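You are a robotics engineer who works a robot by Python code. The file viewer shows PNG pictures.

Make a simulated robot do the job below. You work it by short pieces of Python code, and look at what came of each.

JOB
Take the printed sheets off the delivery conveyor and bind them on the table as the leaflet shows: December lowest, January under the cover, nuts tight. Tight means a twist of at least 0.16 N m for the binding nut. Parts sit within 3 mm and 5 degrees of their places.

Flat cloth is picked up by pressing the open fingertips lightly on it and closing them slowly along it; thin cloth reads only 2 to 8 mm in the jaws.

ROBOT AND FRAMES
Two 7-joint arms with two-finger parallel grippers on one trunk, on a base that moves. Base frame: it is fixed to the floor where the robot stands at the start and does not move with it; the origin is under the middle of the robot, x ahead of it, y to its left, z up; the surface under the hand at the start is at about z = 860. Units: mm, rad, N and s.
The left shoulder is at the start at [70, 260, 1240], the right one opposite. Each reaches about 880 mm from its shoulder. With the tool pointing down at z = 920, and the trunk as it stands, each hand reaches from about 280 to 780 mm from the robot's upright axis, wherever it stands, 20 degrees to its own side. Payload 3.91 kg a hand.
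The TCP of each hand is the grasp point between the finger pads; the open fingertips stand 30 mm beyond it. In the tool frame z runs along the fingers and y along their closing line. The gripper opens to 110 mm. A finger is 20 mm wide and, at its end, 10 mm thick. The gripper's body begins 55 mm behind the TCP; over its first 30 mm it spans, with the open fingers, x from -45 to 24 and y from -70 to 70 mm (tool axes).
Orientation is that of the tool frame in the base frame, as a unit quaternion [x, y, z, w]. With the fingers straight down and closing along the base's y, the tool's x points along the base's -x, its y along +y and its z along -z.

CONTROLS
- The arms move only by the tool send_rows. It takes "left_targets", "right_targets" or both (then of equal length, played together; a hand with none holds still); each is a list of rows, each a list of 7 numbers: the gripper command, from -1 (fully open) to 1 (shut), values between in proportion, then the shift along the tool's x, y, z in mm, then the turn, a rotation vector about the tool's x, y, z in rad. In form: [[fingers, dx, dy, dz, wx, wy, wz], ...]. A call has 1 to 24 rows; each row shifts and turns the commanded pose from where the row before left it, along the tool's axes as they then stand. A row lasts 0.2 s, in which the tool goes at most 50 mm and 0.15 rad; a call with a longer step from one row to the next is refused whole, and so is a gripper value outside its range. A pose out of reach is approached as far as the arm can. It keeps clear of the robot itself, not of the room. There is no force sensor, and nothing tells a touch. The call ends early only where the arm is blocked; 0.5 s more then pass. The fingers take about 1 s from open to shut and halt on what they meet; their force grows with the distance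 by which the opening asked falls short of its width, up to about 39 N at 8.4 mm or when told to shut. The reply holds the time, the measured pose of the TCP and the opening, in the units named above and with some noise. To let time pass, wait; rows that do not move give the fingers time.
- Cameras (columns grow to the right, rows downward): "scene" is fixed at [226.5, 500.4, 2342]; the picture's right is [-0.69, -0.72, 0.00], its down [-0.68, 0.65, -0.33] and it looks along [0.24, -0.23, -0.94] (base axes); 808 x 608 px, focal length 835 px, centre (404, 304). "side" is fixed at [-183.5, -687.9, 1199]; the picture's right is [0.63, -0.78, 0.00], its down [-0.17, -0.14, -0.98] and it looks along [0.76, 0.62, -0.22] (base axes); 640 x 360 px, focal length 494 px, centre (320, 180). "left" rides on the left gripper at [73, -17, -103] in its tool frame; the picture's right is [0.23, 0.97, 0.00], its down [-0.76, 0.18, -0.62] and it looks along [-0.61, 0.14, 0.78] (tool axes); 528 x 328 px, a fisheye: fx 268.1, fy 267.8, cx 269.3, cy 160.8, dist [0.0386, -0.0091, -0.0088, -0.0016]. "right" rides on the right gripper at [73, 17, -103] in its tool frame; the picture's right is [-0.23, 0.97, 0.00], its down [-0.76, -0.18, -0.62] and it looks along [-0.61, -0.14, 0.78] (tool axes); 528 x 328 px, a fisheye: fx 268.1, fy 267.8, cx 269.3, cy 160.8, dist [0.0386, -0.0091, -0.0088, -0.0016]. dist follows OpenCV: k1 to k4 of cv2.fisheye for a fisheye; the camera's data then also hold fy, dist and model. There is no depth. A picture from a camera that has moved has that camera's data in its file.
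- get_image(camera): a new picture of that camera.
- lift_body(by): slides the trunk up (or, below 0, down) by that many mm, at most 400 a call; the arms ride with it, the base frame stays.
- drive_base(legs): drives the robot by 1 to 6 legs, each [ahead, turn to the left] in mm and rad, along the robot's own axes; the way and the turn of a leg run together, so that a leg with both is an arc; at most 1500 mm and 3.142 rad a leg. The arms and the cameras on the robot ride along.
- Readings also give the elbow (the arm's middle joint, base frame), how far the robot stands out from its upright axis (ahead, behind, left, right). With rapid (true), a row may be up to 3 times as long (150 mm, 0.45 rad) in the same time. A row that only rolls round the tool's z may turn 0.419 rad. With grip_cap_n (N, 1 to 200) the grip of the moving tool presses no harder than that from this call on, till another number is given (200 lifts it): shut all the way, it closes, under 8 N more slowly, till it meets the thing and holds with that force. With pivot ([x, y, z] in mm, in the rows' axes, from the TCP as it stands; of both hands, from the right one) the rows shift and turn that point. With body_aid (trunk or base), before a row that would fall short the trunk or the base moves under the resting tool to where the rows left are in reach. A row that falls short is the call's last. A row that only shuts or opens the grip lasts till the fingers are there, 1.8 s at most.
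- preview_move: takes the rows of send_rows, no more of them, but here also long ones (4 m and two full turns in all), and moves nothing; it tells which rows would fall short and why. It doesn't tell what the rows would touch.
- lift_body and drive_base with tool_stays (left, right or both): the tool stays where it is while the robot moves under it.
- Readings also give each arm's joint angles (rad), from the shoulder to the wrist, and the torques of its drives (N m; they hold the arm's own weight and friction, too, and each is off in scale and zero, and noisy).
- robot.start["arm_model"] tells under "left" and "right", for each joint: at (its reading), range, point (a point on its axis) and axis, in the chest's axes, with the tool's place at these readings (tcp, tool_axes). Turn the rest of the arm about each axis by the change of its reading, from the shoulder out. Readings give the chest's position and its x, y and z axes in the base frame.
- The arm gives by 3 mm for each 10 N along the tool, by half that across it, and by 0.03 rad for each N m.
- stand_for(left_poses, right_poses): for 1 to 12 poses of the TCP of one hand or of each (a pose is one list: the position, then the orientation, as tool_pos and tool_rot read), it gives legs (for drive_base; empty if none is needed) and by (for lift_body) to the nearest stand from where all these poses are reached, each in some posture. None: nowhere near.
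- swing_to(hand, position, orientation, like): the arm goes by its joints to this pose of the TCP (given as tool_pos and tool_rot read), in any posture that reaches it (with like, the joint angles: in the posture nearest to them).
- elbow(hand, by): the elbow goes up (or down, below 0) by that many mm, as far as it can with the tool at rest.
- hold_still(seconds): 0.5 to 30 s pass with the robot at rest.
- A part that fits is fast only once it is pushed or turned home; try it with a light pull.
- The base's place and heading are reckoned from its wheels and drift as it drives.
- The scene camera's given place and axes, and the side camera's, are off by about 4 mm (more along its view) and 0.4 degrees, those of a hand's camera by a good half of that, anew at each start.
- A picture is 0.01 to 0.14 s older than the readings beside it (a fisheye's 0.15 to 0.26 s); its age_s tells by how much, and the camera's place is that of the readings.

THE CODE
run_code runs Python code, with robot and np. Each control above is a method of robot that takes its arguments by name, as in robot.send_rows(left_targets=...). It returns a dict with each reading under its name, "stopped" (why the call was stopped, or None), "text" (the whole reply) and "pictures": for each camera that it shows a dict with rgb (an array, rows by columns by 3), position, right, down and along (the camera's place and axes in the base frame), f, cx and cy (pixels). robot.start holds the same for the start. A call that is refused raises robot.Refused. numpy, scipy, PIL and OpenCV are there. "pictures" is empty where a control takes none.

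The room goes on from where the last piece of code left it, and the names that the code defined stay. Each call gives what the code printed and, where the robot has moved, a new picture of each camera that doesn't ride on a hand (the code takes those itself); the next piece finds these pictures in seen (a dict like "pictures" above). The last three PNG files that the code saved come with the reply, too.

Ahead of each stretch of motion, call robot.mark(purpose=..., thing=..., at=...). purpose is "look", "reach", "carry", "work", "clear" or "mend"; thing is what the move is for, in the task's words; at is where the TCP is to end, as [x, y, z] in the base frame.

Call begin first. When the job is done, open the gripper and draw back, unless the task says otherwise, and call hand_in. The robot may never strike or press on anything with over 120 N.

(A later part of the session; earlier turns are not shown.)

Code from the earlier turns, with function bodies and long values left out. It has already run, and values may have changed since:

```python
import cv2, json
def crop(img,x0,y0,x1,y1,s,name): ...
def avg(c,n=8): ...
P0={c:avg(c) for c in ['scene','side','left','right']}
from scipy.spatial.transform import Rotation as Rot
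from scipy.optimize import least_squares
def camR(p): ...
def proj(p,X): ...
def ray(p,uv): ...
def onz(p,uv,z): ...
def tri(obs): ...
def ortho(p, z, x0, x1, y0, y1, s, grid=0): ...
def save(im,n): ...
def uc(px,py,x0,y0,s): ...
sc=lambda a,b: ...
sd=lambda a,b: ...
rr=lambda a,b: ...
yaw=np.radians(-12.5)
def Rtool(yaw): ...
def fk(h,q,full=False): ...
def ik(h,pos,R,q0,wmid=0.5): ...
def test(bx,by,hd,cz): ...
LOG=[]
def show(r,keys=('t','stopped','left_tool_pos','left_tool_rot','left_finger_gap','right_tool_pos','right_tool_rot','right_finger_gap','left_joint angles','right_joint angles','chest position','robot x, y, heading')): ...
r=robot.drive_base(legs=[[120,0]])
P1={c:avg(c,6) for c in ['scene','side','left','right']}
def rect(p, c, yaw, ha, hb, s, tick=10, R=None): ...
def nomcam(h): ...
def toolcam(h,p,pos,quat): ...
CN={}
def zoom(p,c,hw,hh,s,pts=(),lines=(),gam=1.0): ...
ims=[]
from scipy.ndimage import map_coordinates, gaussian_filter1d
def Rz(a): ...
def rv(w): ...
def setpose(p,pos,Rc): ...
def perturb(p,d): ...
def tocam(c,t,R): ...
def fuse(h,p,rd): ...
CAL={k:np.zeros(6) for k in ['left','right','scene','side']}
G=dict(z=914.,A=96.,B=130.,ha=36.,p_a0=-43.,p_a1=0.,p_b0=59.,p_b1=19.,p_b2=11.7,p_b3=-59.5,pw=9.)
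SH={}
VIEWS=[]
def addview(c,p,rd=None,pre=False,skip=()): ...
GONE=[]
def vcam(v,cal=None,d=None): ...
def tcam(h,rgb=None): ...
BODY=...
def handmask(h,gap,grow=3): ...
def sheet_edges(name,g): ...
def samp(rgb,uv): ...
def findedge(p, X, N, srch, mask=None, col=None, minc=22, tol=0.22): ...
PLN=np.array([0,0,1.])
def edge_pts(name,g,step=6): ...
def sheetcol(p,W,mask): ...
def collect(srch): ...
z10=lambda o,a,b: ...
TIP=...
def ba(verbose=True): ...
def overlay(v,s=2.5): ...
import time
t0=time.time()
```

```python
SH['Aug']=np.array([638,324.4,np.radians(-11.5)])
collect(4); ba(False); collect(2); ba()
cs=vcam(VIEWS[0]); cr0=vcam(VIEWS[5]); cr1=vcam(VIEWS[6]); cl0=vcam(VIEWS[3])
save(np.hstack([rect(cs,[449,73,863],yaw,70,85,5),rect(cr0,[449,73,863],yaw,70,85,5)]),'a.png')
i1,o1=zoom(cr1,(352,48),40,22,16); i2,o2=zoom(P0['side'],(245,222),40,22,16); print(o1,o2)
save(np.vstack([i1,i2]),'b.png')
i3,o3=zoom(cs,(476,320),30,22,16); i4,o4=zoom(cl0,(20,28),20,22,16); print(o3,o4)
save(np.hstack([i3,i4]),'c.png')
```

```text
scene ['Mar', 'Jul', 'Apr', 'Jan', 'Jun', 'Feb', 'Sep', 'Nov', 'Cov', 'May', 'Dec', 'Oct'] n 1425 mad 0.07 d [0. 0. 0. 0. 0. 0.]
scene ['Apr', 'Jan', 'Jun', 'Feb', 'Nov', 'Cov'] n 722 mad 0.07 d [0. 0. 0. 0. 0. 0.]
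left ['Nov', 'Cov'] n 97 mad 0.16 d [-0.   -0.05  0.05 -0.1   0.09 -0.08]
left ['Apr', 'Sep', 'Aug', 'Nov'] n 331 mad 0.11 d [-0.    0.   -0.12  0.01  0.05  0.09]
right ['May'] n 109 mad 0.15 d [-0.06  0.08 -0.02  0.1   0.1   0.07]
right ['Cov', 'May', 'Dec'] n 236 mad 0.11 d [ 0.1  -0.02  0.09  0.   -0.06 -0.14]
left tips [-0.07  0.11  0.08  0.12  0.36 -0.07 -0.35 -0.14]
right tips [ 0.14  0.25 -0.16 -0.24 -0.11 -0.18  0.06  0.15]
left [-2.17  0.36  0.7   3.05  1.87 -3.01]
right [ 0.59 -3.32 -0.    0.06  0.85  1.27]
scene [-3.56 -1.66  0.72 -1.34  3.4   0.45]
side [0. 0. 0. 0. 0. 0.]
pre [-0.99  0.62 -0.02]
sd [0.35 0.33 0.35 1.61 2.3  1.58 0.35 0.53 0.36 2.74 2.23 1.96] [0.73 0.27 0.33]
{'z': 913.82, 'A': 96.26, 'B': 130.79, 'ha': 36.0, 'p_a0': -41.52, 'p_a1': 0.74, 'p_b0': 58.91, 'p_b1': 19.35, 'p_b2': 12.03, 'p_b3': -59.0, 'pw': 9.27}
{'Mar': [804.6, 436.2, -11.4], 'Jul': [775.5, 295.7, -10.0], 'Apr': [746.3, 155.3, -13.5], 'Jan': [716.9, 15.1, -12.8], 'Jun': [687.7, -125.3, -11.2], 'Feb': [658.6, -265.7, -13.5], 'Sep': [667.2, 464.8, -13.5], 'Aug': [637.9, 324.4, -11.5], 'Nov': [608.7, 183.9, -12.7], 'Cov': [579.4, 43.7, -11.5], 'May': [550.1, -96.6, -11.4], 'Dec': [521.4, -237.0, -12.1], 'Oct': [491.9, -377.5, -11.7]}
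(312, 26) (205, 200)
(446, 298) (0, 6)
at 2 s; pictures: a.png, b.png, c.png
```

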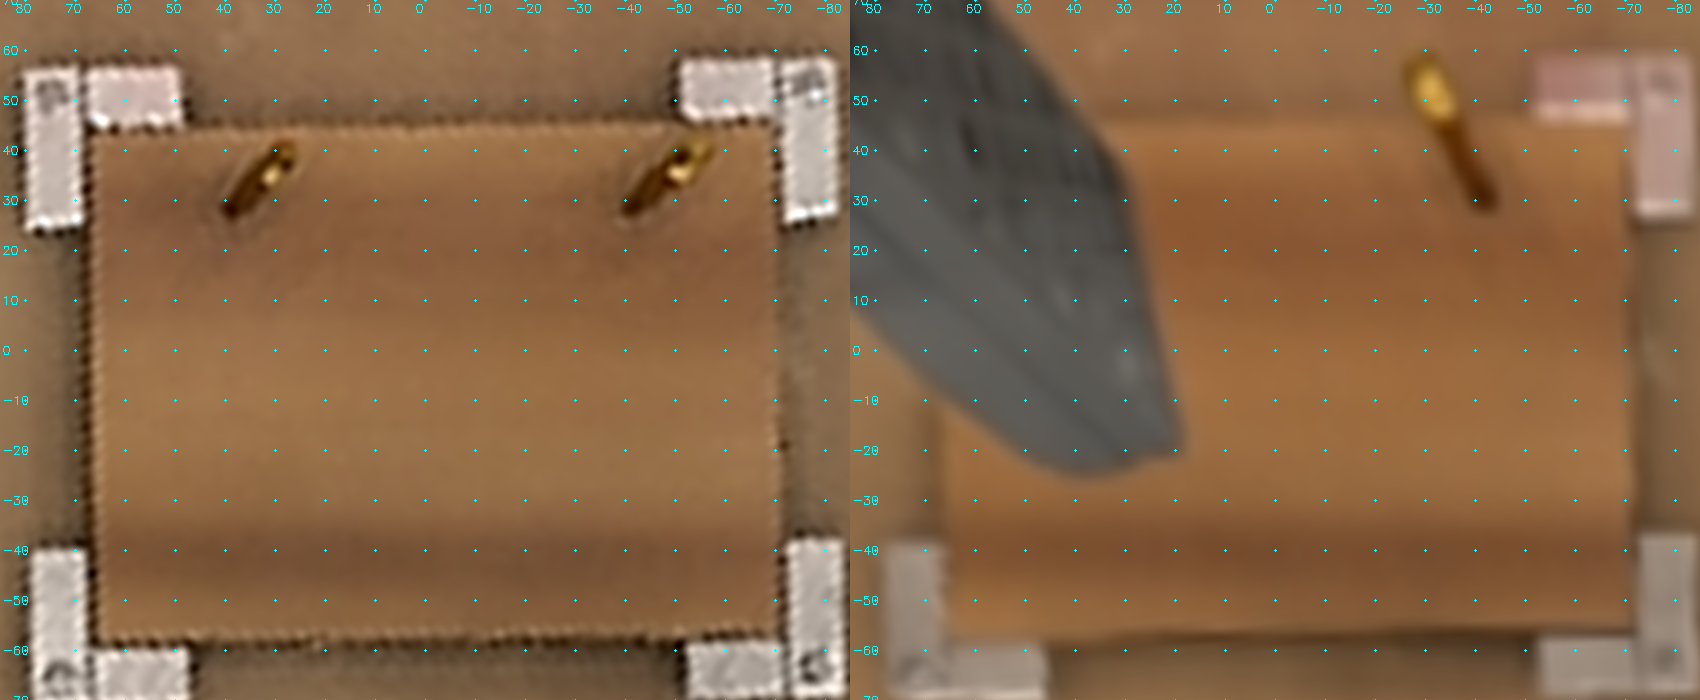

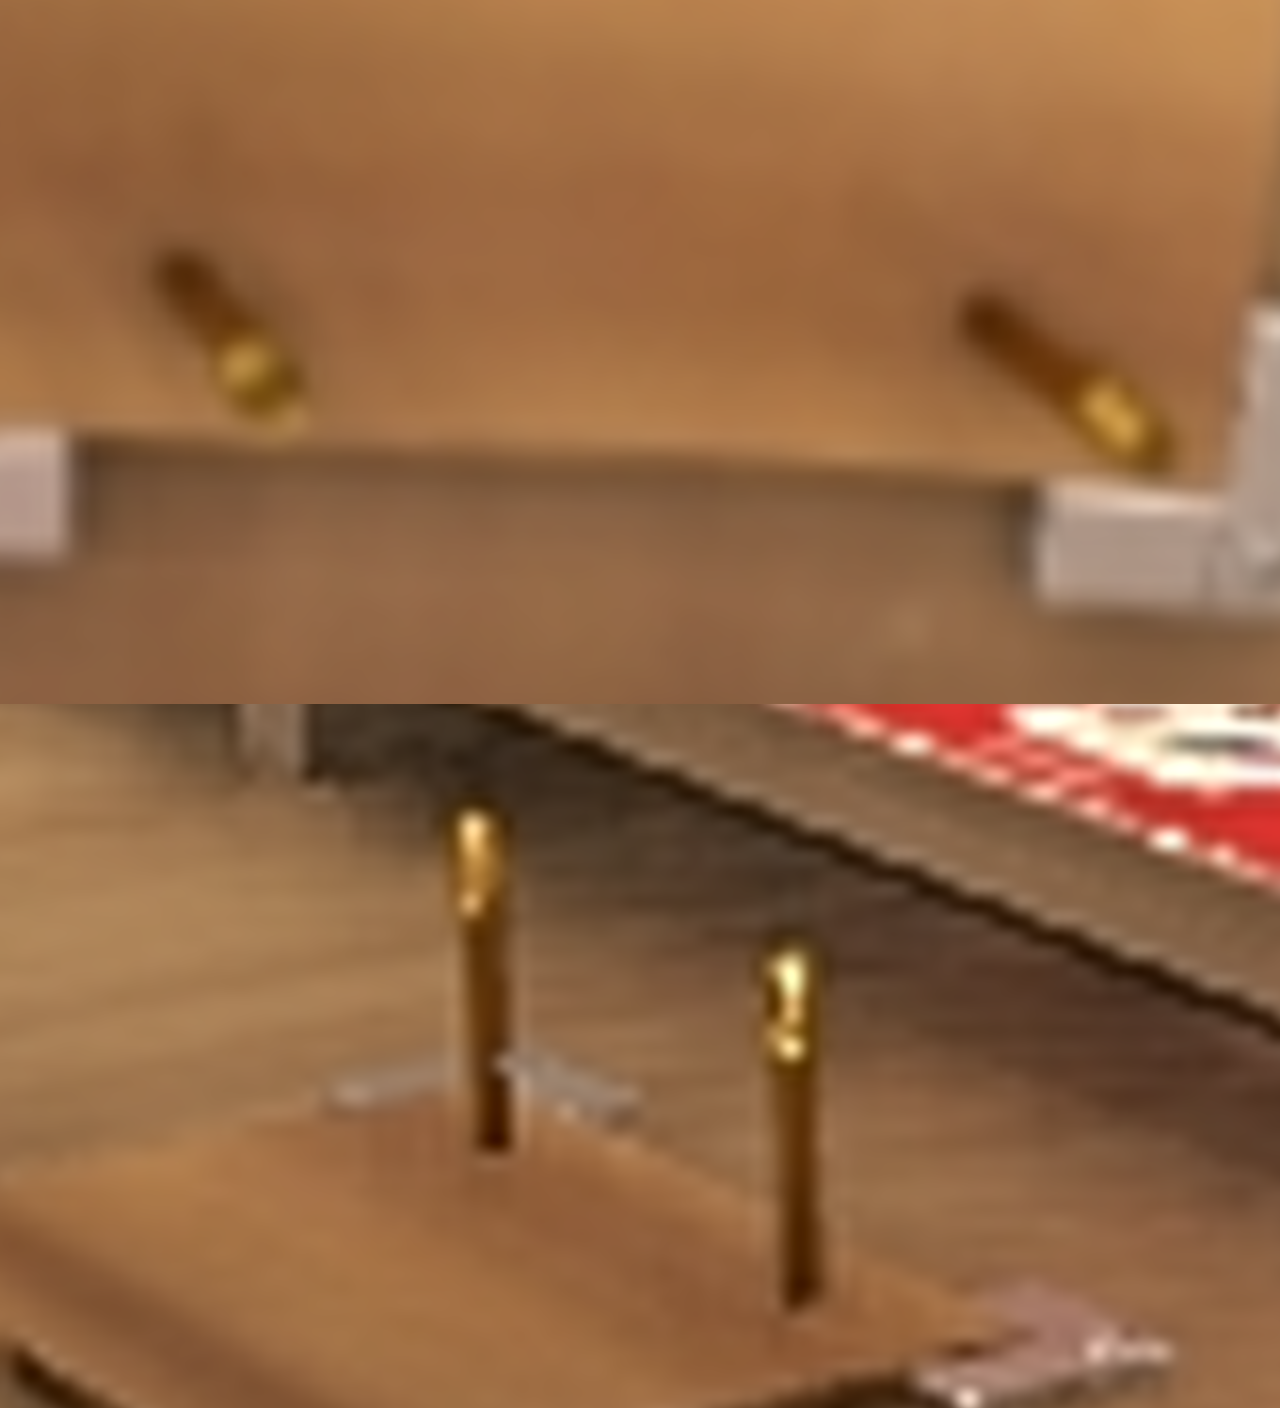

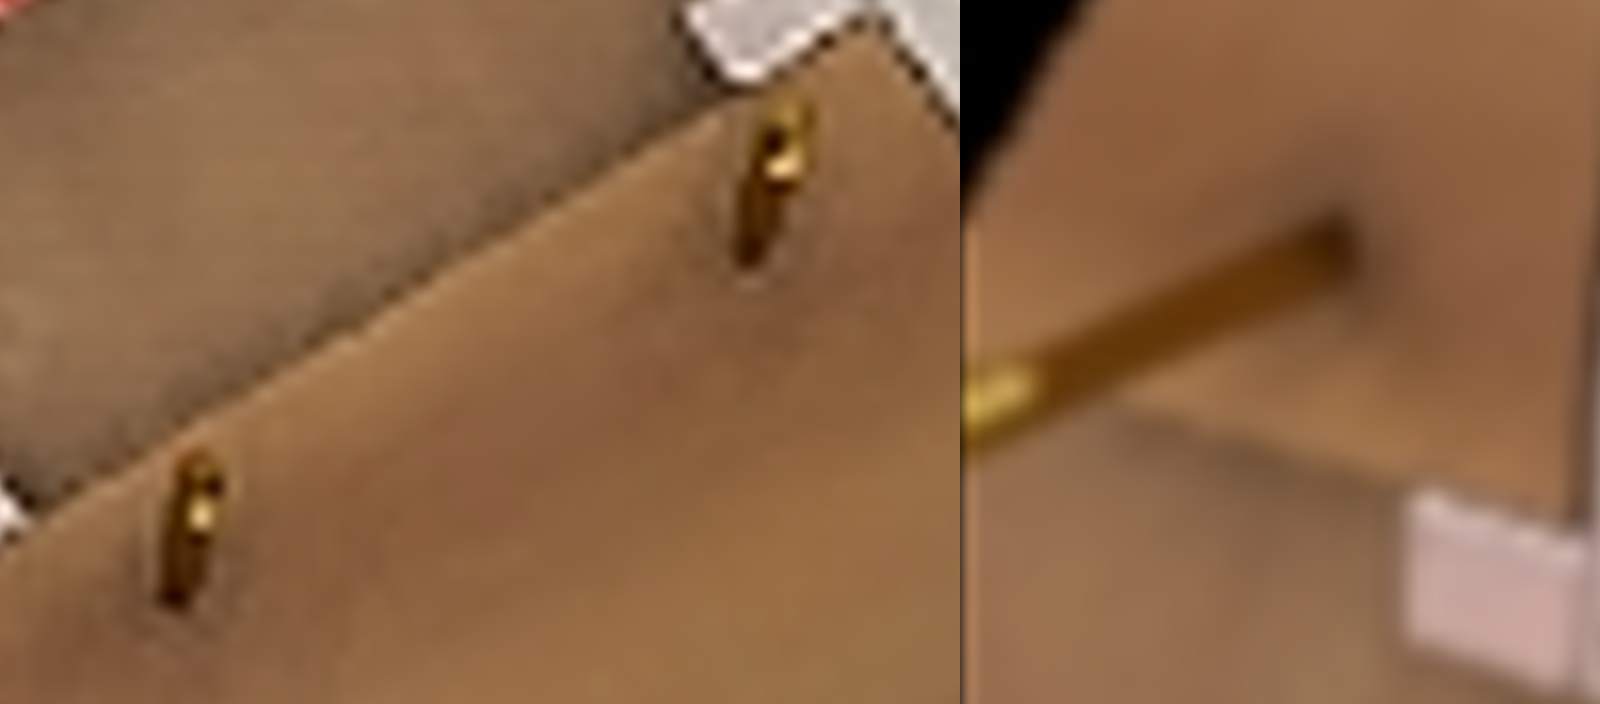

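```python
z16=lambda o,a,b:uc(a,b,o[0],o[1],16)
print('Lbase',tri([(cr1,z16(o1,985,320)),(cs,z16(o3,175,592)),(cl0,z16(o4,368,250))]))
print('Rbase',tri([(cr1,z16(o1,180,272)),(cs,z16(o3,748,252)),(cr0,proj(cr0,np.array([449,73,863])+Rz(yaw)@[30.3,-41.8,0]))]))
# side camera: fit to sheet corners and post feet
def sheetW(n,L): s=SH[n]; return np.asarray(L,float)@Rz(s[2]).T+[s[0],s[1],G['z']]
PB=[tri([(cr1,z16(o1,985,320)),(cs,z16(o3,175,592)),(cl0,z16(o4,368,250))])[0],onz(cr1,z16(o1,180,272),863.5)]
print(PB,np.linalg.norm(PB[0]-PB[1]))
sd2=lambda a,b:uc(a,b,350,150,6)
ob=[(sheetW('May',[36,40,0]),sd(1011,405)),(sheetW('May',[36,-40,0]),sd(1160,458)),(sheetW('Cov',[36,40,0]),sd(768,326)),(sheetW('Oct',[36,40,0]),sd2(526,566)),(sheetW('Oct',[36,-40,0]),sd2(782,650)),
    (sheetW('Dec',[36,-40,0]),sd2(355,508)),(sheetW('Feb',[36,-40,0]),sd2(647,422)),(sheetW('Apr',[36,40,0]),sd(841,218)),(sheetW('Jun',[36,40,0]),sd(1286,344)),(PB[0],z16(o2,493,441)),(PB[1],z16(o2,800,598))]
s=least_squares(lambda d:np.r_[np.concatenate([proj(perturb(P0['side'],d),X)-uv for X,uv in ob])/.4,d/[5,5,5,.007,.007,.007]],np.zeros(6),x_scale='jac')
CAL['side']=s.x; print(s.x*[1,1,1,1e3,1e3,1e3],s.fun[:-6]*.4)
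cd=vcam(VIEWS[2])
for X,uv in((PB[0],z16(o2,474,104)),(PB[1],z16(o2,790,241))):
    zs=np.arange(890,930,.1); e=[np.linalg.norm(proj(cd,np.r_[X[:2],z])-uv) for z in zs]; print('tip z',zs[np.argmin(e)],min(e))
print('board corners',onz(cs,proj(cs,np.array([449,73,863])+np.array([[44,66,0],[46,-70,0],[-56.5,-71,0],[-58.5,66,0]])@Rz(yaw).T),863.5))
print('strip hole',tri([(cs,sc(674,905)),(cd,sd(724,680)),(cr0,rr(491,196)),(cr1,uc(558,61,0,0,2.5))]))
print('strip hole',tri([(cs,sc(811,820)),(cd,sd(892,761)),(cr0,rr(393,201)),(cr1,uc(423,74,0,0,2.5))]))
print('washer',tri([(cd,sd(1060,875)),(cr0,rr(318,201)),(cr1,uc(326,88,0,0,2.5))]),tri([(cd,sd(1164,930)),(cr0,rr(278,205)),(cr1,uc(273,98,0,0,2.5))]))
cl1=vcam(VIEWS[4])
print('nut',tri([(cl1,uc(912,151,0,0,2.5)),(cl0,rr(642,323)),(cd,sd(110,298))]),tri([(cl1,uc(1246,155,0,0,2.5)),(cl0,rr(898,296))]))
```

```text
Lbase (array([485.05, 104.38, 863.64]), [array([0.1, 0.1]), array([ 0. , -0.1]), array([ 0.1, -0.2])])
Rbase (array([468.44,  25.88, 863.25]), [array([0.2, 0.2]), array([ 0.1, -0.4]), array([ 0.1, -0.5])])
[array([485.05, 104.38, 863.64]), array([468.07,  25.57, 863.5 ])] 80.61776825770067
[-7.66  0.66  0.3  -1.3   4.42  2.48] [-1.    0.33  0.21  0.03  0.08  0.39  0.5   0.12 -0.07  0.04 -0.11  0.11 -0.28 -0.38  0.37  0.1   0.53 -0.24 -0.24 -0.17 -0.02 -0.32]
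tip z 910.7000000000047 0.08359316627460196
tip z 910.4000000000046 0.11123396358955899
board corners [[506.15 128.04 863.5 ]
 [478.67  -5.13 863.5 ]
 [378.42  16.07 863.5 ]
 [406.11 150.22 863.5 ]]
strip hole (array([ 404.85, -109.01,  880.23]), [array([-0.3,  0. ]), array([ 0.4, -0.2]), array([-0. , -0.3]), array([-0.2, -0.3])])
strip hole (array([ 388.7 , -187.53,  880.32]), [array([-0.2,  0.1]), array([ 0.1, -0.2]), array([-0.2, -0.3]), array([-0. ,  0.2])])
washer (array([ 374.86, -255.81,  870.83]), [array([-0.2,  0.1]), array([-0.1,  0.2]), array([0.1, 0.1])]) (array([ 366.7 , -294.74,  870.64]), [array([-0.1, -0. ]), array([-0.5, -0.1]), array([0.4, 0.2])])
nut (array([594.97, 468.82, 870.64]), [array([-1.2, -0.1]), array([0.7, 0.3]), array([-0.1, -0. ])]) (array([536.4 , 620.2 , 871.91]), [array([-0.6, -0.4]), array([0.6, 0.4])])
at 2 s; pictures: none, as the robot has not moved
```

```python
CMD={h:dict(t=VIEWS[i]['t'].copy(),R=Rot.from_quat([0,1,0,0]).as_matrix(),g=-1.) for h,i in(('left',4),('right',6))}
def curve(pts,rad):
    pts=[np.asarray(p,float) for p in pts]; out=[pts[0]]
    rad=[rad]*(len(pts)-2) if np.isscalar(rad) else rad
    for i in range(1,len(pts)-1):
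        a,b,c=pts[i-1],pts[i],pts[i+1]; la,lc=np.linalg.norm(b-a),np.linalg.norm(c-b)
        ra=min(rad[i-1],la*(0.75 if i==1 else .5)); rc=min(rad[i-1]*2,lc*(0.75 if i==len(pts)-2 else .5))
        if i==len(pts)-2 and i>1: ra=min(rad[i-1]*2,la*.5); rc=min(rad[i-1],lc*.75)
        p0=b+(a-b)/la*ra; p2=b+(c-b)/lc*rc
        out+=list(np.linspace(out[-1],p0,30)[1:])
        out+=[(1-t)**2*p0+2*t*(1-t)*b+t*t*p2 for t in np.linspace(0,1,40)[1:]]
    out+=list(np.linspace(out[-1],pts[-1],60)[1:])
    P=np.array(out); s=np.r_[0,np.cumsum(np.linalg.norm(np.diff(P,axis=0),axis=1)+1e-9)]
    ss=np.linspace(0,s[-1],400); return np.stack([np.interp(ss,s,P[:,k]) for k in range(3)],1),ss
def plan(h,pts,R=None,grip=None,rad=30,vmax=45,acc=16,rf=(0,1),gf=0.,vend=None):
    c=CMD[h]; P,s=curve([c['t']]+list(pts),rad); R=c['R'] if R is None else R
    w=Rot.from_matrix(c['R'].T@R).as_rotvec(); L=s[-1]; ds=s[1]
    fr=np.clip((s/L-rf[0])/(rf[1]-rf[0]),0,1); dth=np.gradient(fr*np.linalg.norm(w),ds)
    v=np.minimum(vmax,0.14/(dth+1e-9))
    k=np.linalg.norm(np.gradient(np.gradient(P,ds,axis=0),ds,axis=0),axis=1); v=np.minimum(v,np.sqrt(acc*1.3/(k+1e-6)))
    if vend: v[s>L-vend[0]]=np.minimum(v[s>L-vend[0]],vend[1])
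    v[0]=v[-1]=min(1.,vmax)
    for i in range(1,len(v)): v[i]=min(v[i],np.sqrt(v[i-1]**2+2*acc*ds))
    for i in range(len(v)-2,-1,-1): v[i]=min(v[i],np.sqrt(v[i+1]**2+2*acc*.7*ds))
    T=np.r_[0,np.cumsum(ds/((v[1:]+v[:-1])/2))]; N=max(1,int(np.ceil(T[-1]-.2)))
    out=[]
    for t in np.linspace(0,T[-1],N+1)[1:]:
        si=np.interp(t,T,s); g=c['g'] if(grip is None or si/L<gf) else grip
        out.append((np.array([np.interp(si,s,P[:,j]) for j in range(3)]),c['R']@rv(w*np.interp(si,s,fr)),g))
    return out
def torows(h,poses):
    t,R=CMD[h]['t'],CMD[h]['R']; rows=[]
    for p,Q,g in poses:
        rows.append([float(g)]+(R.T@(p-t)).tolist()+Rot.from_matrix(R.T@Q).as_rotvec().tolist()); t,R=p,Q
    return rows
LAST={}
def play(h,poses,check=True,**kw):
    rows=torows(h,poses)
    if check:
        pv=robot.preview_move(**{h+'_targets':rows})
        LAST['pv']=pv['text']
        if check=='show': print(pv['text'])
    r=robot.send_rows(**{h+'_targets':rows},**kw); LOG.append(r); LAST['r']=r
    CMD[h].update(t=poses[-1][0].copy(),R=poses[-1][1].copy(),g=poses[-1][2])
    e=np.array(r[h+'_tool_pos'])-CMD[h]['t']; ew=Rot.from_matrix(Rot.from_quat(r[h+'_tool_rot']).as_matrix()@CMD[h]['R'].T).as_rotvec()
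    print(h,len(rows),'rows t',r['t'],'stopped',r['stopped'],'cmd',CMD[h]['t'].round(1),'err',e.round(1),(ew*1e3).round(1),'gap',r[h+'_finger_gap'],'chest z',r['chest position'][2],'q',r[h+'_joint angles'])
    if r['stopped'] or np.linalg.norm(e)>5: raise RuntimeError(r['text'])
    return r
def snap(h,n=4,add=False):
    p=avg(h,n); r=LAST['r']; t,R=fuse(h,p,r)
    if add: return addview(h,p,r)
    return dict(c=h,rgb=p['rgb'],pre=False,skip=set(),d=np.zeros(6),base=p,gone=set(GONE),t=t,R=R,gap=r[h+'_finger_gap'])
ZG=G['z']-5+30
s=SH['Dec']; ps=plan('right',[[s[0],s[1],ZG+75],[s[0],s[1],ZG+28]],Rtool(s[2]),rad=40,rf=(0,.92))
print(len(ps),robot.preview_move(right_targets=torows('right',ps))['text'])
robot.mark(purpose='reach',thing='December sheet',at=[s[0],s[1],ZG])
play('right',ps)
v=snap('right',add=True); collect(3); save(overlay(v),'a.png')
print(v['t']-CMD['right']['t'],Rot.from_matrix(v['R']@CMD['right']['R'].T).as_rotvec()*1e3)
```

```text
16 every row is in reach
right 16 rows t 5.6 stopped None cmd [ 521.4 -237.   966.8] err [-0.  -1.2 -0.6] [ 2.8 -0.3 -1.3] gap 110.1 chest z 1237.8 q [1.855, 0.623, -2.018, 2.302, -1.21, -0.009, -1.304]
[ 0.12 -1.16 -0.07] [ 3.81 -1.18 -0.67]
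at 6 s; pictures: scene, side, a.png
```

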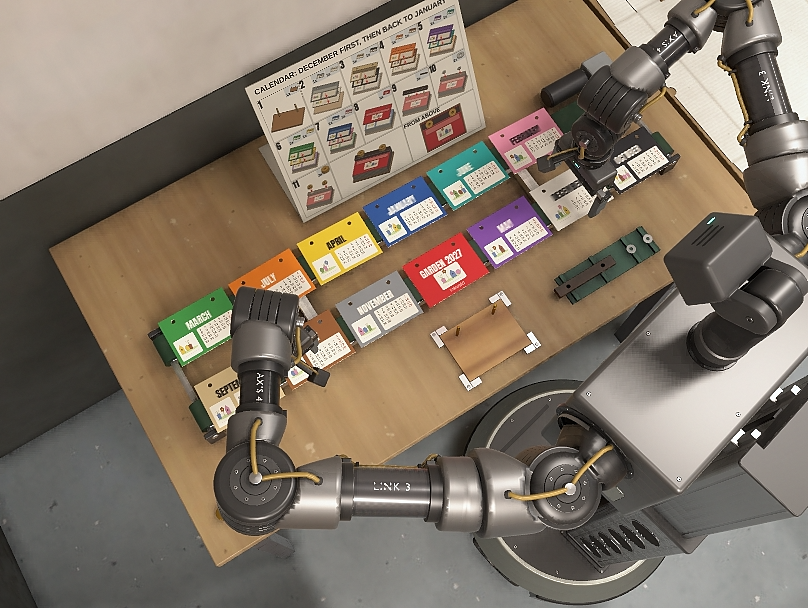

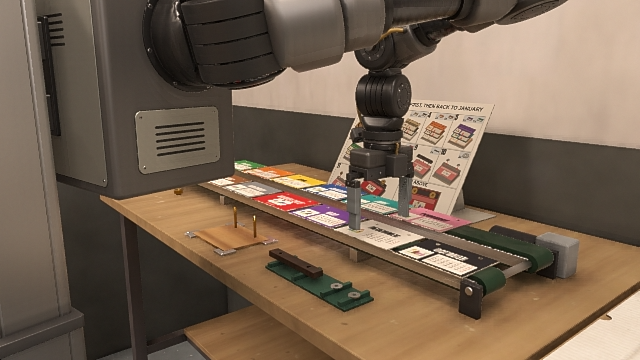

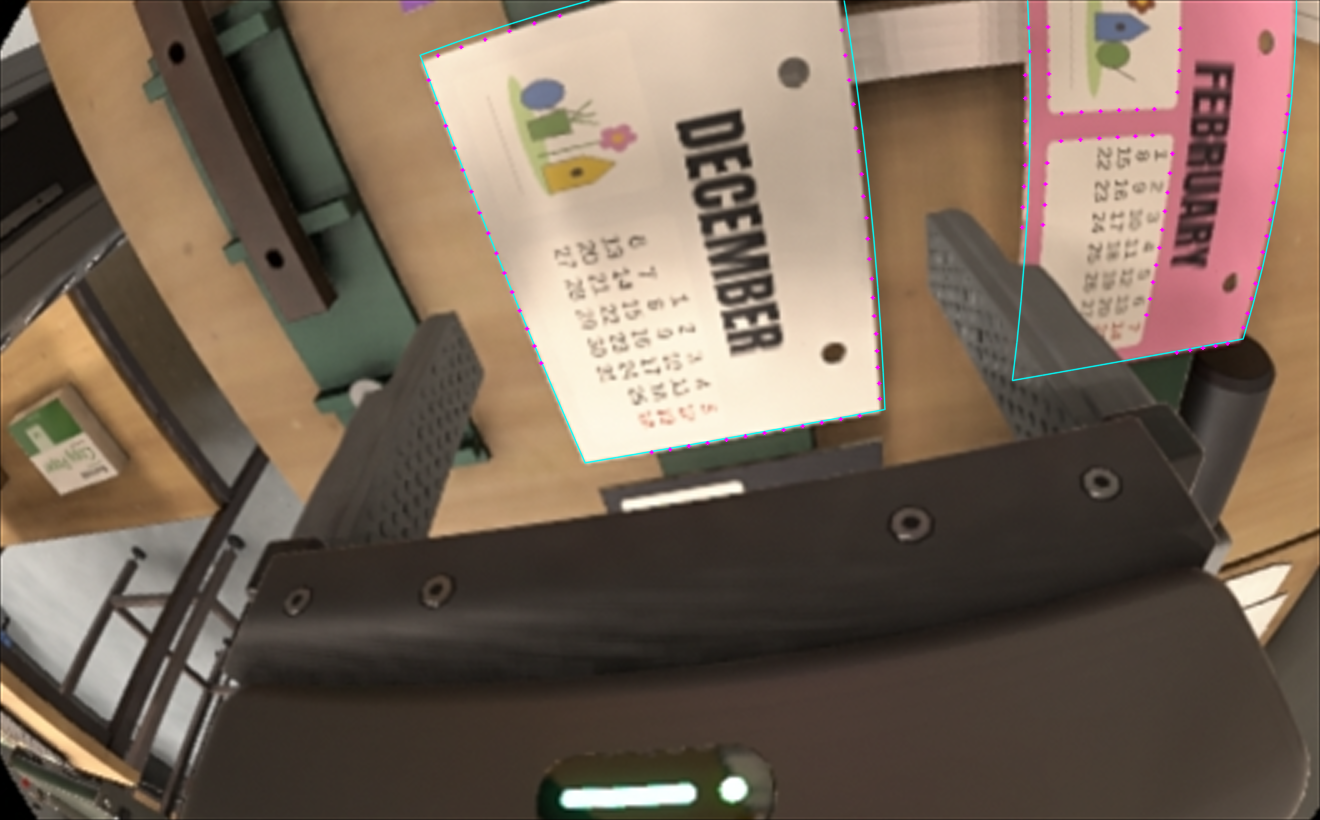

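```python
collect(3); ba(False); collect(2); ba()
p=vcam(VIEWS[-1]); s=SH['Dec']
save(rect(p,[s[0],s[1],G['z']],s[2],55,72,9),'a.png')
for h in['left','right']: print(h,proj(tcam(h),np.array([[40,36,25],[-40,36,25],[65,48,25],[65,-48,25],[-65,48,25],[-65,-48,25]],float)))
save(zoom(seen['side'],(380,205),50,40,12)[0],'b.png')
```

```text
scene ['Mar', 'Jul', 'Apr', 'Jan', 'Jun', 'Feb', 'Sep', 'Nov', 'Cov', 'May', 'Dec', 'Oct'] n 1424 mad 0.07 d [0. 0. 0. 0. 0. 0.]
scene ['Apr', 'Jan', 'Jun', 'Feb', 'Nov', 'Cov'] n 722 mad 0.07 d [0. 0. 0. 0. 0. 0.]
left ['Nov', 'Cov'] n 97 mad 0.17 d [-0.02 -0.02 -0.02 -0.01  0.12 -0.1 ]
left ['Apr', 'Sep', 'Aug', 'Nov'] n 332 mad 0.12 d [-0.11 -0.03 -0.43  0.01  0.09 -0.12]
right ['May'] n 109 mad 0.16 d [-0.07  0.06 -0.02  0.09  0.1   0.04]
right ['Cov', 'May', 'Dec'] n 235 mad 0.13 d [-0.1  -0.08 -0.06  0.17  0.15 -0.43]
right ['Feb', 'Dec'] n 120 mad 0.13 d [0.33 0.08 0.53 0.04 0.24 0.09]
left tips [-0.16  0.19  0.01  0.22  0.44 -0.12 -0.25 -0.16]
right tips [ 0.28  0.3  -0.03 -0.22 -0.3  -0.19 -0.06  0.15]
left [-2.32  0.36  0.76  2.67  2.75 -2.28]
right [ 0.36 -2.81 -0.32  2.32  3.24  3.06]
scene [-2.67 -1.15  3.11 -1.21  4.45 -0.69]
side [-7.66  0.66  0.3  -1.3   4.42  2.48]
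pre [-1.48  0.72  0.11]
sd [0.34 0.32 0.34 1.58 2.26 1.39 0.32 0.33 0.31 1.58 1.77 1.53] [0.53 0.2  0.22]
{'z': 912.88, 'A': 96.33, 'B': 131.07, 'ha': 36.0, 'p_a0': -41.6, 'p_a1': 0.74, 'p_b0': 59.02, 'p_b1': 19.41, 'p_b2': 12.02, 'p_b3': -59.13, 'pw': 9.27}
{'Mar': [805.0, 436.1, -11.5], 'Jul': [775.7, 295.4, -10.0], 'Apr': [746.3, 154.7, -13.5], 'Jan': [716.7, 14.3, -12.9], 'Jun': [687.2, -126.3, -11.3], 'Feb': [658.0, -267.0, -13.6], 'Sep': [667.5, 465.0, -13.6], 'Aug': [637.9, 324.2, -11.5], 'Nov': [608.5, 183.5, -12.8], 'Cov': [578.9, 43.1, -11.6], 'May': [549.5, -97.5, -11.4], 'Dec': [520.4, -238.2, -12.2], 'Oct': [490.8, -378.9, -11.7]}
left [[357.6   69.18]
 [308.98 183.43]
 [396.25  31.61]
 [197.7  -21.37]
 [313.3  210.48]
 [179.7  187.94]]
right [[330.92  38.41]
 [344.73 165.07]
 [347.92 -16.48]
 [150.67  33.94]
 [363.03 188.95]
 [230.86 210.97]]
at 6 s; pictures: a.png, b.png
```

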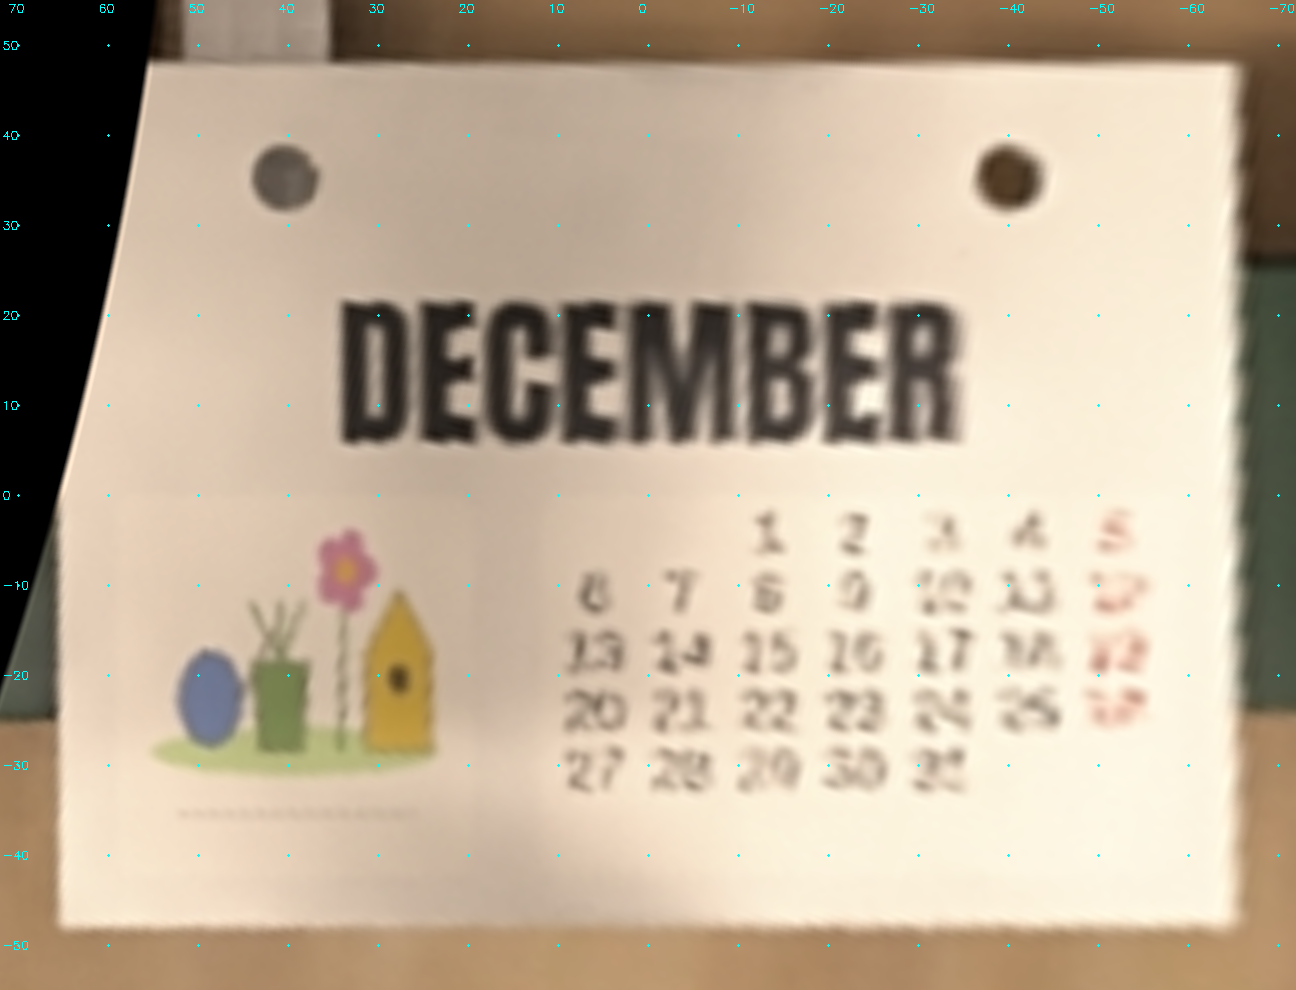

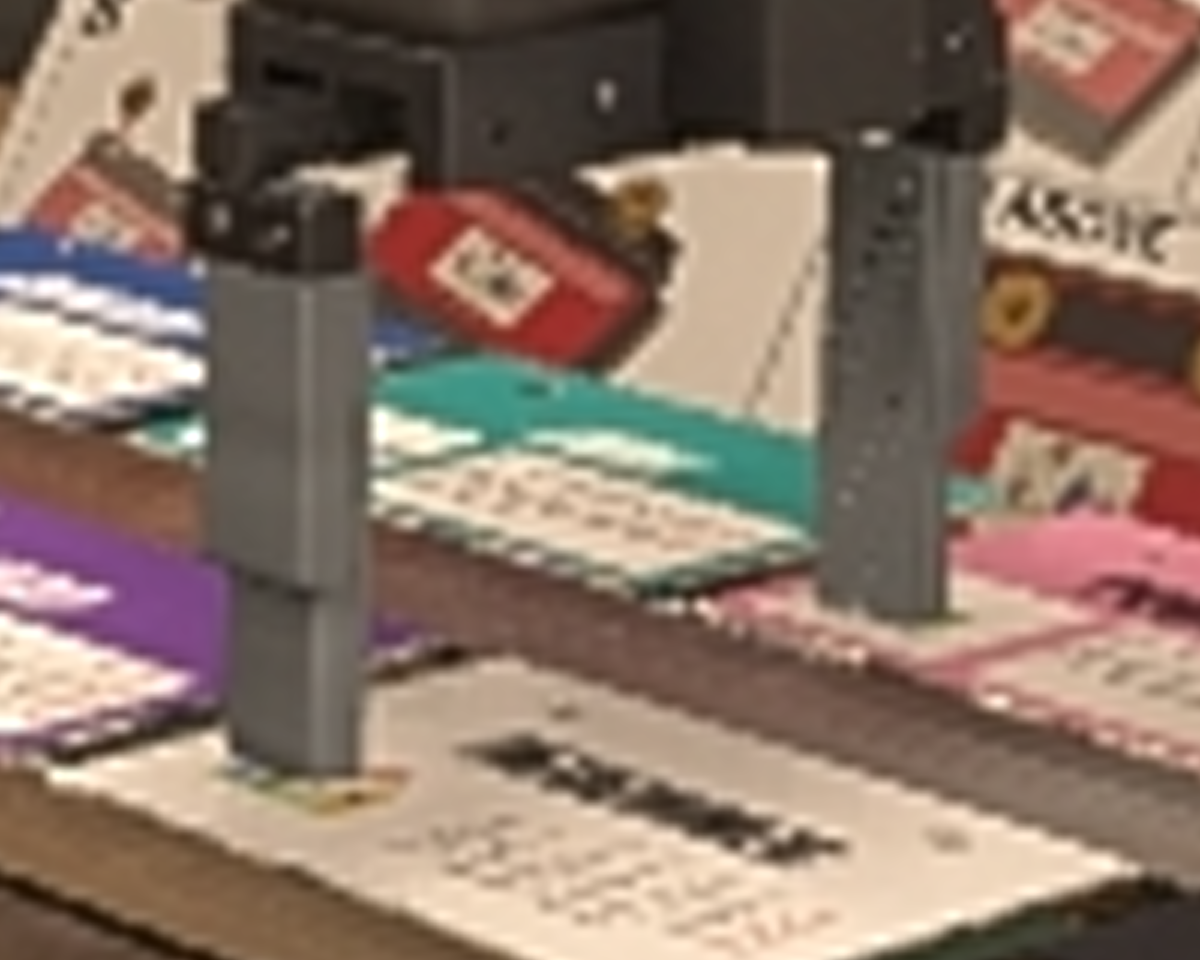

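```python
OFF={'right':np.array([0.4,-1.1,0.3]),'left':np.zeros(3)}
ZG=939.2
def grip(h,g,**kw):
    c=CMD[h]; return play(h,[(c['t'],c['R'],g)],check=False,**kw)
s=SH['Dec']
robot.mark(purpose='reach',thing='December sheet',at=[s[0],s[1],ZG])
play('right',plan('right',[np.array([s[0],s[1],ZG])-OFF['right']],Rtool(s[2])))
v=snap('right',add=True)
grip('right',1,grip_cap_n=12)
vh=snap('right')
save(zoom(vh,(264,164),264,164,2.5)[0],'a.png')
print(LAST['r']['text'])
```

```text
right 3 rows t 6.6 stopped None cmd [ 520.  -237.1  938.9] err [ 2.3 -1.4 -0.2] [ 2.8 -0.3  2.1] gap 110.1 chest z 1237.8 q [1.784, 0.614, -2.037, 2.272, -1.196, -0.082, -1.328]
right 1 rows t 8.2 stopped None cmd [ 520.  -237.1  938.9] err [ 2.6  0.3 -1. ] [1.6 1.3 2.1] gap 94.7 chest z 1237.8 q [1.784, 0.613, -2.035, 2.272, -1.196, -0.08, -1.325]
t: 8.2
left_tool_pos: [621.5, 387.6, 1000.4]
left_tool_rot: [0.0, 1.0, 0.0, 0.0]
left_finger_gap: 110.0
left_joint angles: [1.819, 0.899, -1.864, 1.806, -1.44, 0.127, 2.464]
left_joint torques: [19.39, -2.38, 7.5, -0.97, 0.04, 0.01, -0.08]
left_elbow: [443.6, 539.4, 1290.0]
right_tool_pos: [522.6, -236.8, 937.9]
right_tool_rot: [0.778, 0.629, 0.0, -0.001]
right_finger_gap: 94.7
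right_joint angles: [1.784, 0.613, -2.035, 2.272, -1.196, -0.08, -1.325]
right_joint torques: [16.66, -0.76, 5.82, 1.13, -0.24, -0.01, 0.0]
right_elbow: [511.6, -454.4, 1291.5]
right joints allow a turn about the tool's z of: [4.189, -1.571]
trunk travel left (down, up): [-750.0, 190.0]
robot x, y, heading: [118.7, 2.8, 0.002]
stands out: [556.0, 284.0, 615.0, 531.0]
chest position: [120.4, -0.6, 1237.8]
chest axes: [[1.0, 0.0014, -0.0002], [-0.0014, 1.0, -0.0001], [0.0002, 0.0001, 1.0]]
at 8 s; pictures: scene, side, a.png
```

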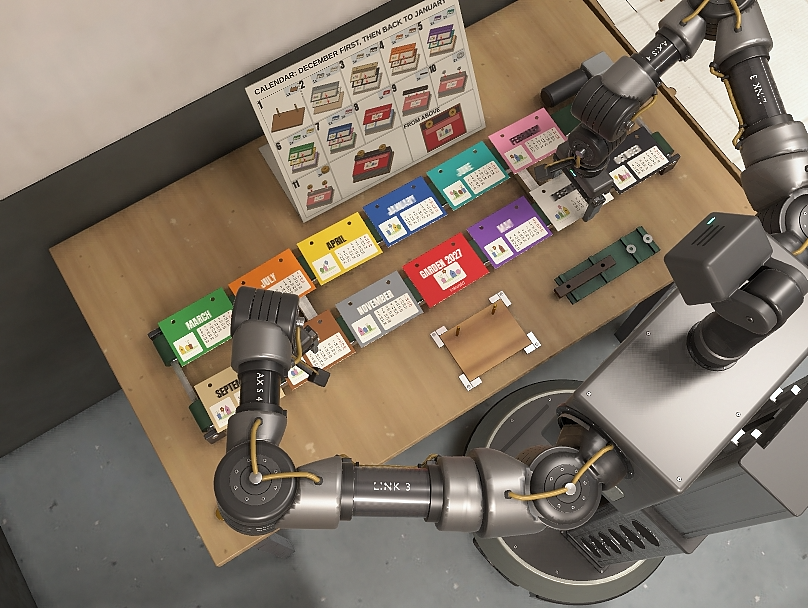

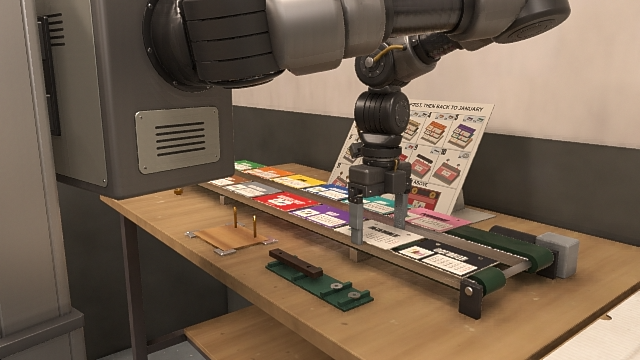

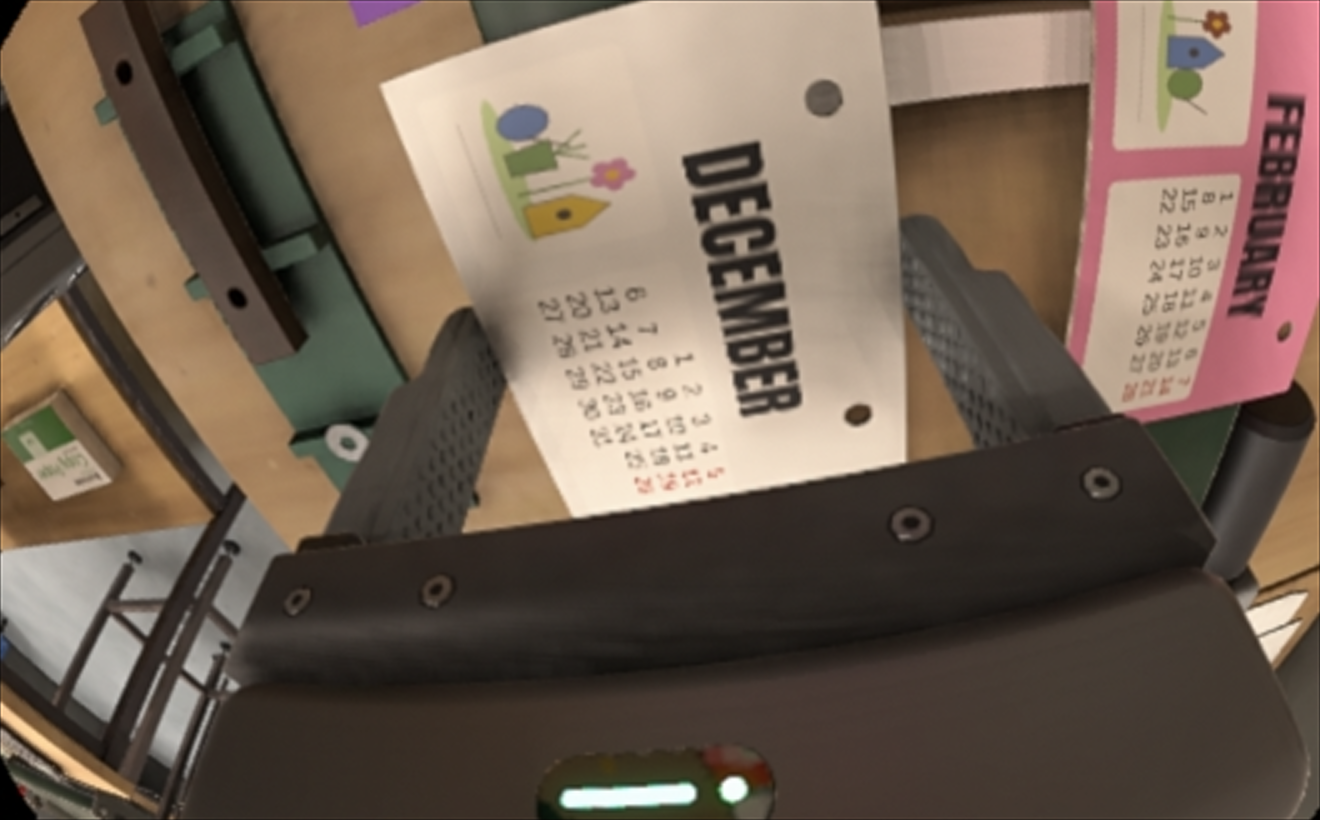

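```python
collect(3); ba(False); collect(2); ba()
def fit_hole(p,c,R,r0,col=None,srch=3,mask=None,minc=10):
    an=np.linspace(0,2*np.pi,32,endpoint=False); N=np.stack([np.cos(an),np.sin(an),0*an],1)
    return N
def fit_inhand(h,rgb,name,gap=95,x0=None,draw=True):
    # sheet top pose in tool frame; sheet a -> tool y, b -> tool x, up -> -tool z
    global PLN
    p=tcam(h,rgb); mask=handmask(h,gap,2); R0=np.array([[0,1,0],[1,0,0],[0,0,-1.]])
    x=np.array([0,0,26,0,0,0.]) if x0 is None else x0.copy(); pr=x.copy()
    g=dict(G); g['A']=95.3; g['B']=130.2
    for k in('p_a0','p_a1','p_b0','p_b1','p_b2','p_b3'): g[k]=G[k]*KS
    L,N,I=edge_pts(name,g,3)
    an=np.linspace(0,2*np.pi,24,endpoint=False); C=np.stack([np.cos(an),np.sin(an),0*an],1)
    Lh=np.r_[C*HR+[HA,40,0],C*HR+[HA,-40,0]]; L=np.r_[L,Lh]; N=np.r_[N,C,C]; I=np.r_[I,[20]*24,[21]*24]
    for sr in(6,3,1.5):
        R=rv(x[3:])@R0; W=lambda L:L@R.T+x[:3]; col=sheetcol(p,W,mask)
        uv,ok,nn=findedge(p,W(L),N@R.T,sr,mask,col,minc=14,tol=.3)
        if sr>4: ok&=I<20
        def f(y):
            e=((proj(p,L[ok]@(rv(y[3:])@R0).T+y[:3])-uv[ok])*nn[ok]).sum(1)
            return np.r_[np.sign(e)*np.sqrt(np.log1p((e/.4)**2)),(y-pr)/[5,2,1.5,.008,.03,.02]]
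        x=least_squares(f,x,x_scale='jac').x
    R=rv(x[3:])@R0; e=((proj(p,L@R.T+x[:3])-uv)*nn).sum(1)
    print('in hand',name,x[:3].round(2),(x[3:]*1e3).round(1),'n',ok.sum(),'mad',np.median(abs(e[ok])).round(2),'edge',{int(j):round(float(np.median(e[ok&(I==j)])),2) for j in set(I[ok])})
    H=np.array([[HA,40,0],[HA,-40,0]])@R.T+x[:3]
    if draw: LAST['im']=zoom(p,(264,120),180,120,4,uv[ok],[proj(p,L[I==j]@R.T+x[:3]) for j in set(I)])[0]
    return dict(x=x,R=R,t=x[:3],H=H)
KS=95.3/G['A']*.5+130.2/G['B']*.5; HA=35.3; HR=3.65; print(KS)
ih=fit_inhand('right',vh['rgb'],'Dec'); print(ih['H']); save(LAST['im'],'a.png')
def posts():
    cs=vcam(VIEWS[0]); cr0=vcam(VIEWS[5]); cr1=vcam(VIEWS[6]); cl0=vcam(VIEWS[3])
    a=tri([(cr1,z16(o1,985,320)),(cs,z16(o3,175,592)),(cl0,z16(o4,368,250))])[0]
    b=(onz(cr1,z16(o1,180,272),a[2])+onz(cs,z16(o3,748,252),a[2]))/2
    return np.array([a,b])
PB=posts(); print(PB,np.linalg.norm(PB[0]-PB[1]),np.degrees(np.arctan2(-(PB[0]-PB[1])[0],(PB[0]-PB[1])[1])))
```

```text
scene ['Mar', 'Jul', 'Apr', 'Jan', 'Jun', 'Feb', 'Sep', 'Nov', 'Cov', 'May', 'Dec', 'Oct'] n 1424 mad 0.07 d [0. 0. 0. 0. 0. 0.]
scene ['Apr', 'Jan', 'Jun', 'Feb', 'Nov', 'Cov'] n 722 mad 0.07 d [0. 0. 0. 0. 0. 0.]
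left ['Nov', 'Cov'] n 97 mad 0.18 d [-0.01  0.06 -0.1   0.08  0.14 -0.06]
left ['Apr', 'Sep', 'Aug', 'Nov'] n 332 mad 0.14 d [-0.09  0.05 -0.65  0.    0.07 -0.14]
right ['May'] n 109 mad 0.15 d [-0.09 -0.02 -0.07  0.01  0.17 -0.03]
right ['Cov', 'May', 'Dec'] n 236 mad 0.12 d [-0.09 -0.13 -0.15  0.06  0.21 -0.31]
right ['Feb', 'Dec'] n 120 mad 0.16 d [ 0.38  0.36 -0.17  0.2   0.66  0.36]
right ['Feb', 'Dec'] n 77 mad 0.21 d [-0.08 -0.31  1.12 -0.36 -0.73 -0.39]
left tips [-0.25  0.17 -0.08  0.23  0.51 -0.1  -0.2  -0.13]
right tips [ 0.37  0.32  0.05 -0.21 -0.35 -0.22 -0.12  0.08]
left [-2.38  0.21  0.9   1.77  2.68 -2.72]
right [ 0.41 -3.15 -0.48  0.31  3.34  2.56]
scene [-2.75 -1.91  2.44 -0.63  4.27 -0.53]
side [-7.66  0.66  0.3  -1.3   4.42  2.48]
pre [-1.57  0.73  0.17]
sd [0.34 0.32 0.33 1.59 2.27 1.37 0.31 0.31 0.3  1.48 1.68 1.48] [0.51 0.19 0.21]
{'z': 912.4, 'A': 96.38, 'B': 131.01, 'ha': 36.0, 'p_a0': -41.59, 'p_a1': 0.73, 'p_b0': 59.0, 'p_b1': 19.4, 'p_b2': 12.0, 'p_b3': -59.13, 'pw': 9.27}
{'Mar': [805.1, 436.3, -11.5], 'Jul': [775.8, 295.6, -10.0], 'Apr': [746.4, 155.0, -13.6], 'Jan': [716.8, 14.6, -12.9], 'Jun': [687.4, -125.9, -11.3], 'Feb': [658.1, -266.5, -13.6], 'Sep': [667.6, 465.1, -13.6], 'Aug': [638.1, 324.4, -11.5], 'Nov': [608.7, 183.7, -12.8], 'Cov': [579.1, 43.4, -11.6], 'May': [549.7, -97.1, -11.5], 'Dec': [520.6, -237.9, -12.2], 'Oct': [491.0, -378.4, -11.7]}
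0.9913100325662737
in hand Dec [ 0.08 -0.37 25.  ] [-9.7  1.9  1.8] n 92 mad 0.12 edge {0: 0.1, 1: -0.03, 2: -0.01, 20: -0.09, 21: 0.22}
[[ 40.01  35.01  24.58]
 [-39.99  34.86  24.73]]
[[484.5  104.43 862.56]
 [467.31  26.02 862.56]] 80.27866945597032 -12.370056725573757
at 8 s; pictures: a.png
```

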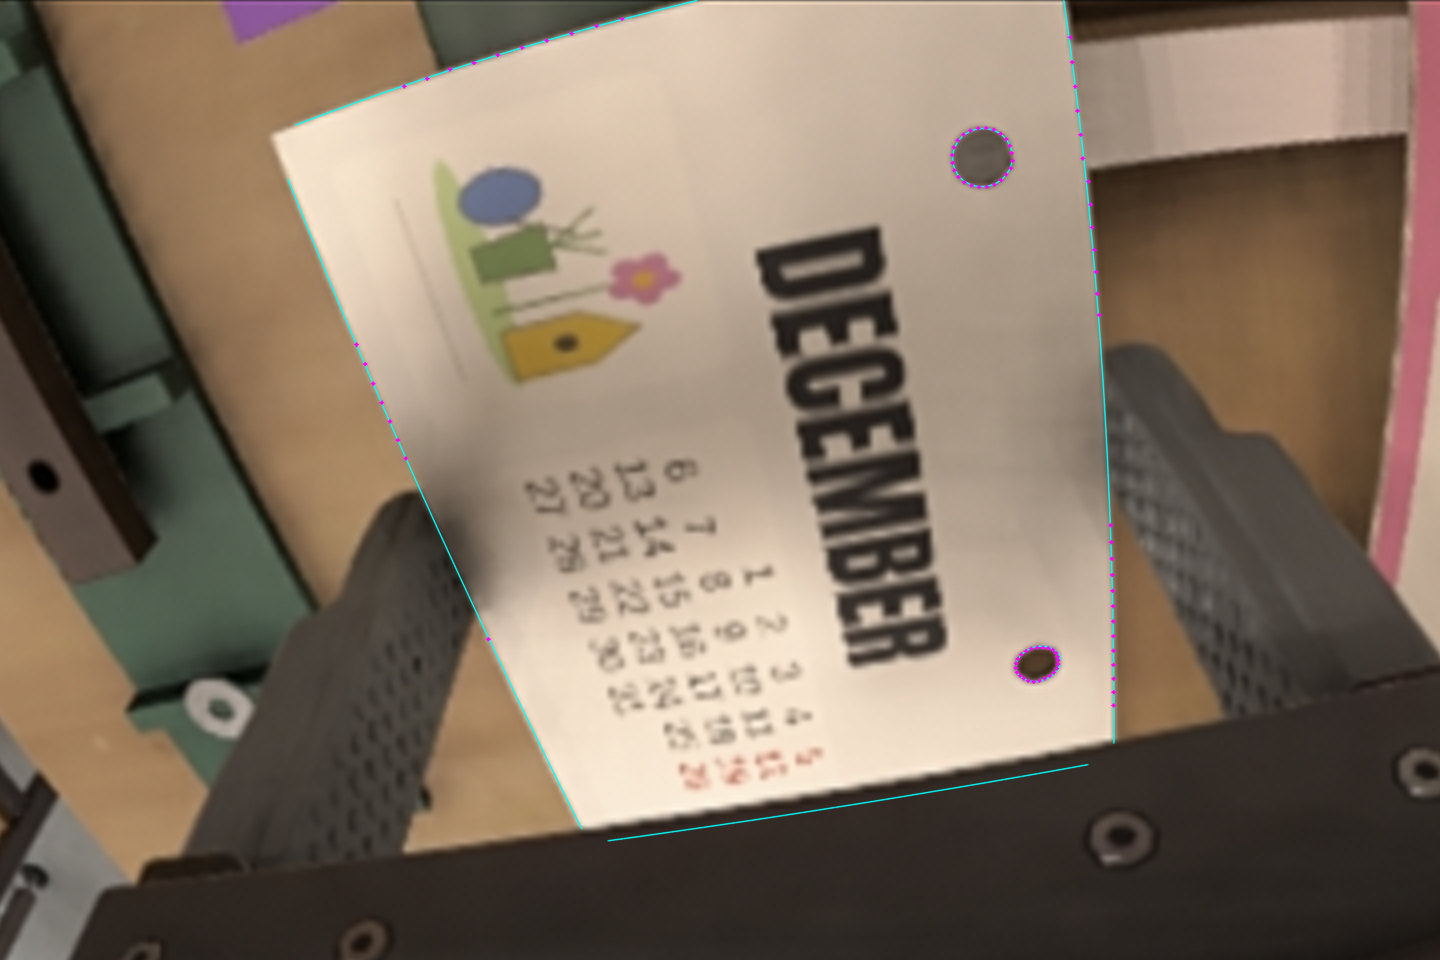

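```python
def target(ih,PB):
    # tool yaw and xy which put the held holes over the posts
    d=PB[0]-PB[1]; ya=np.arctan2(-d[0],d[1]); e=ih['H'][0]-ih['H'][1]
    R=Rtool(ya); ew=R@e; R=Rtool(ya+(ya-np.arctan2(-ew[0],ew[1])))
    return (PB.mean(0)-R@ih['H'].mean(0))[:2],R
xy,Rg=target(ih,PB); print(xy)
OFF['right']=np.array([1.2,-.7,0])
end=np.r_[xy,942.5]-OFF['right']; c=CMD['right']['t']
ps=plan('right',[c+[0,0,35],np.r_[end[:2],c[2]+35],end],Rg,rad=22,rf=(.1,.9))
print(len(ps),robot.preview_move(right_targets=torows('right',ps))['text'])
robot.mark(purpose='carry',thing='December sheet',at=[xy[0],xy[1],893])
GONE.append('Dec')
play('right',ps)
v=snap('right',8)
save(zoom(v,(264,164),264,164,2.5)[0],'a.png')
ih=fit_inhand('right',v['rgb'],'Dec'); print(ih['H'])
pt=tcam('right',v['rgb'])
save(np.hstack([zoom(pt,proj(pt,H),16,16,20)[0] for H in ih['H']]),'b.png')
save(zoom(seen['side'],(245,205),60,50,10)[0],'c.png')
```

```text
[441.77  72.63]
12 every row is in reach
right 12 rows t 11.0 stopped None cmd [440.6  73.3 942.5] err [ 2.2  1.8 -0.4] [1.6 1.3 3.1] gap 94.7 chest z 1240.8 q [1.752, -0.291, -1.869, 1.929, -1.182, 0.044, -0.728]
in hand Dec [ 0.12 -0.34 24.96] [-6.3  0.3  3.8] n 109 mad 0.11 edge {0: 0.18, 1: -0.01, 2: -0.13, 20: 0.03, 21: 0.06}
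[[ 39.99  35.11  24.72]
 [-40.01  34.81  24.74]]
at 11 s; pictures: scene, side, a.png, b.png, c.png
```

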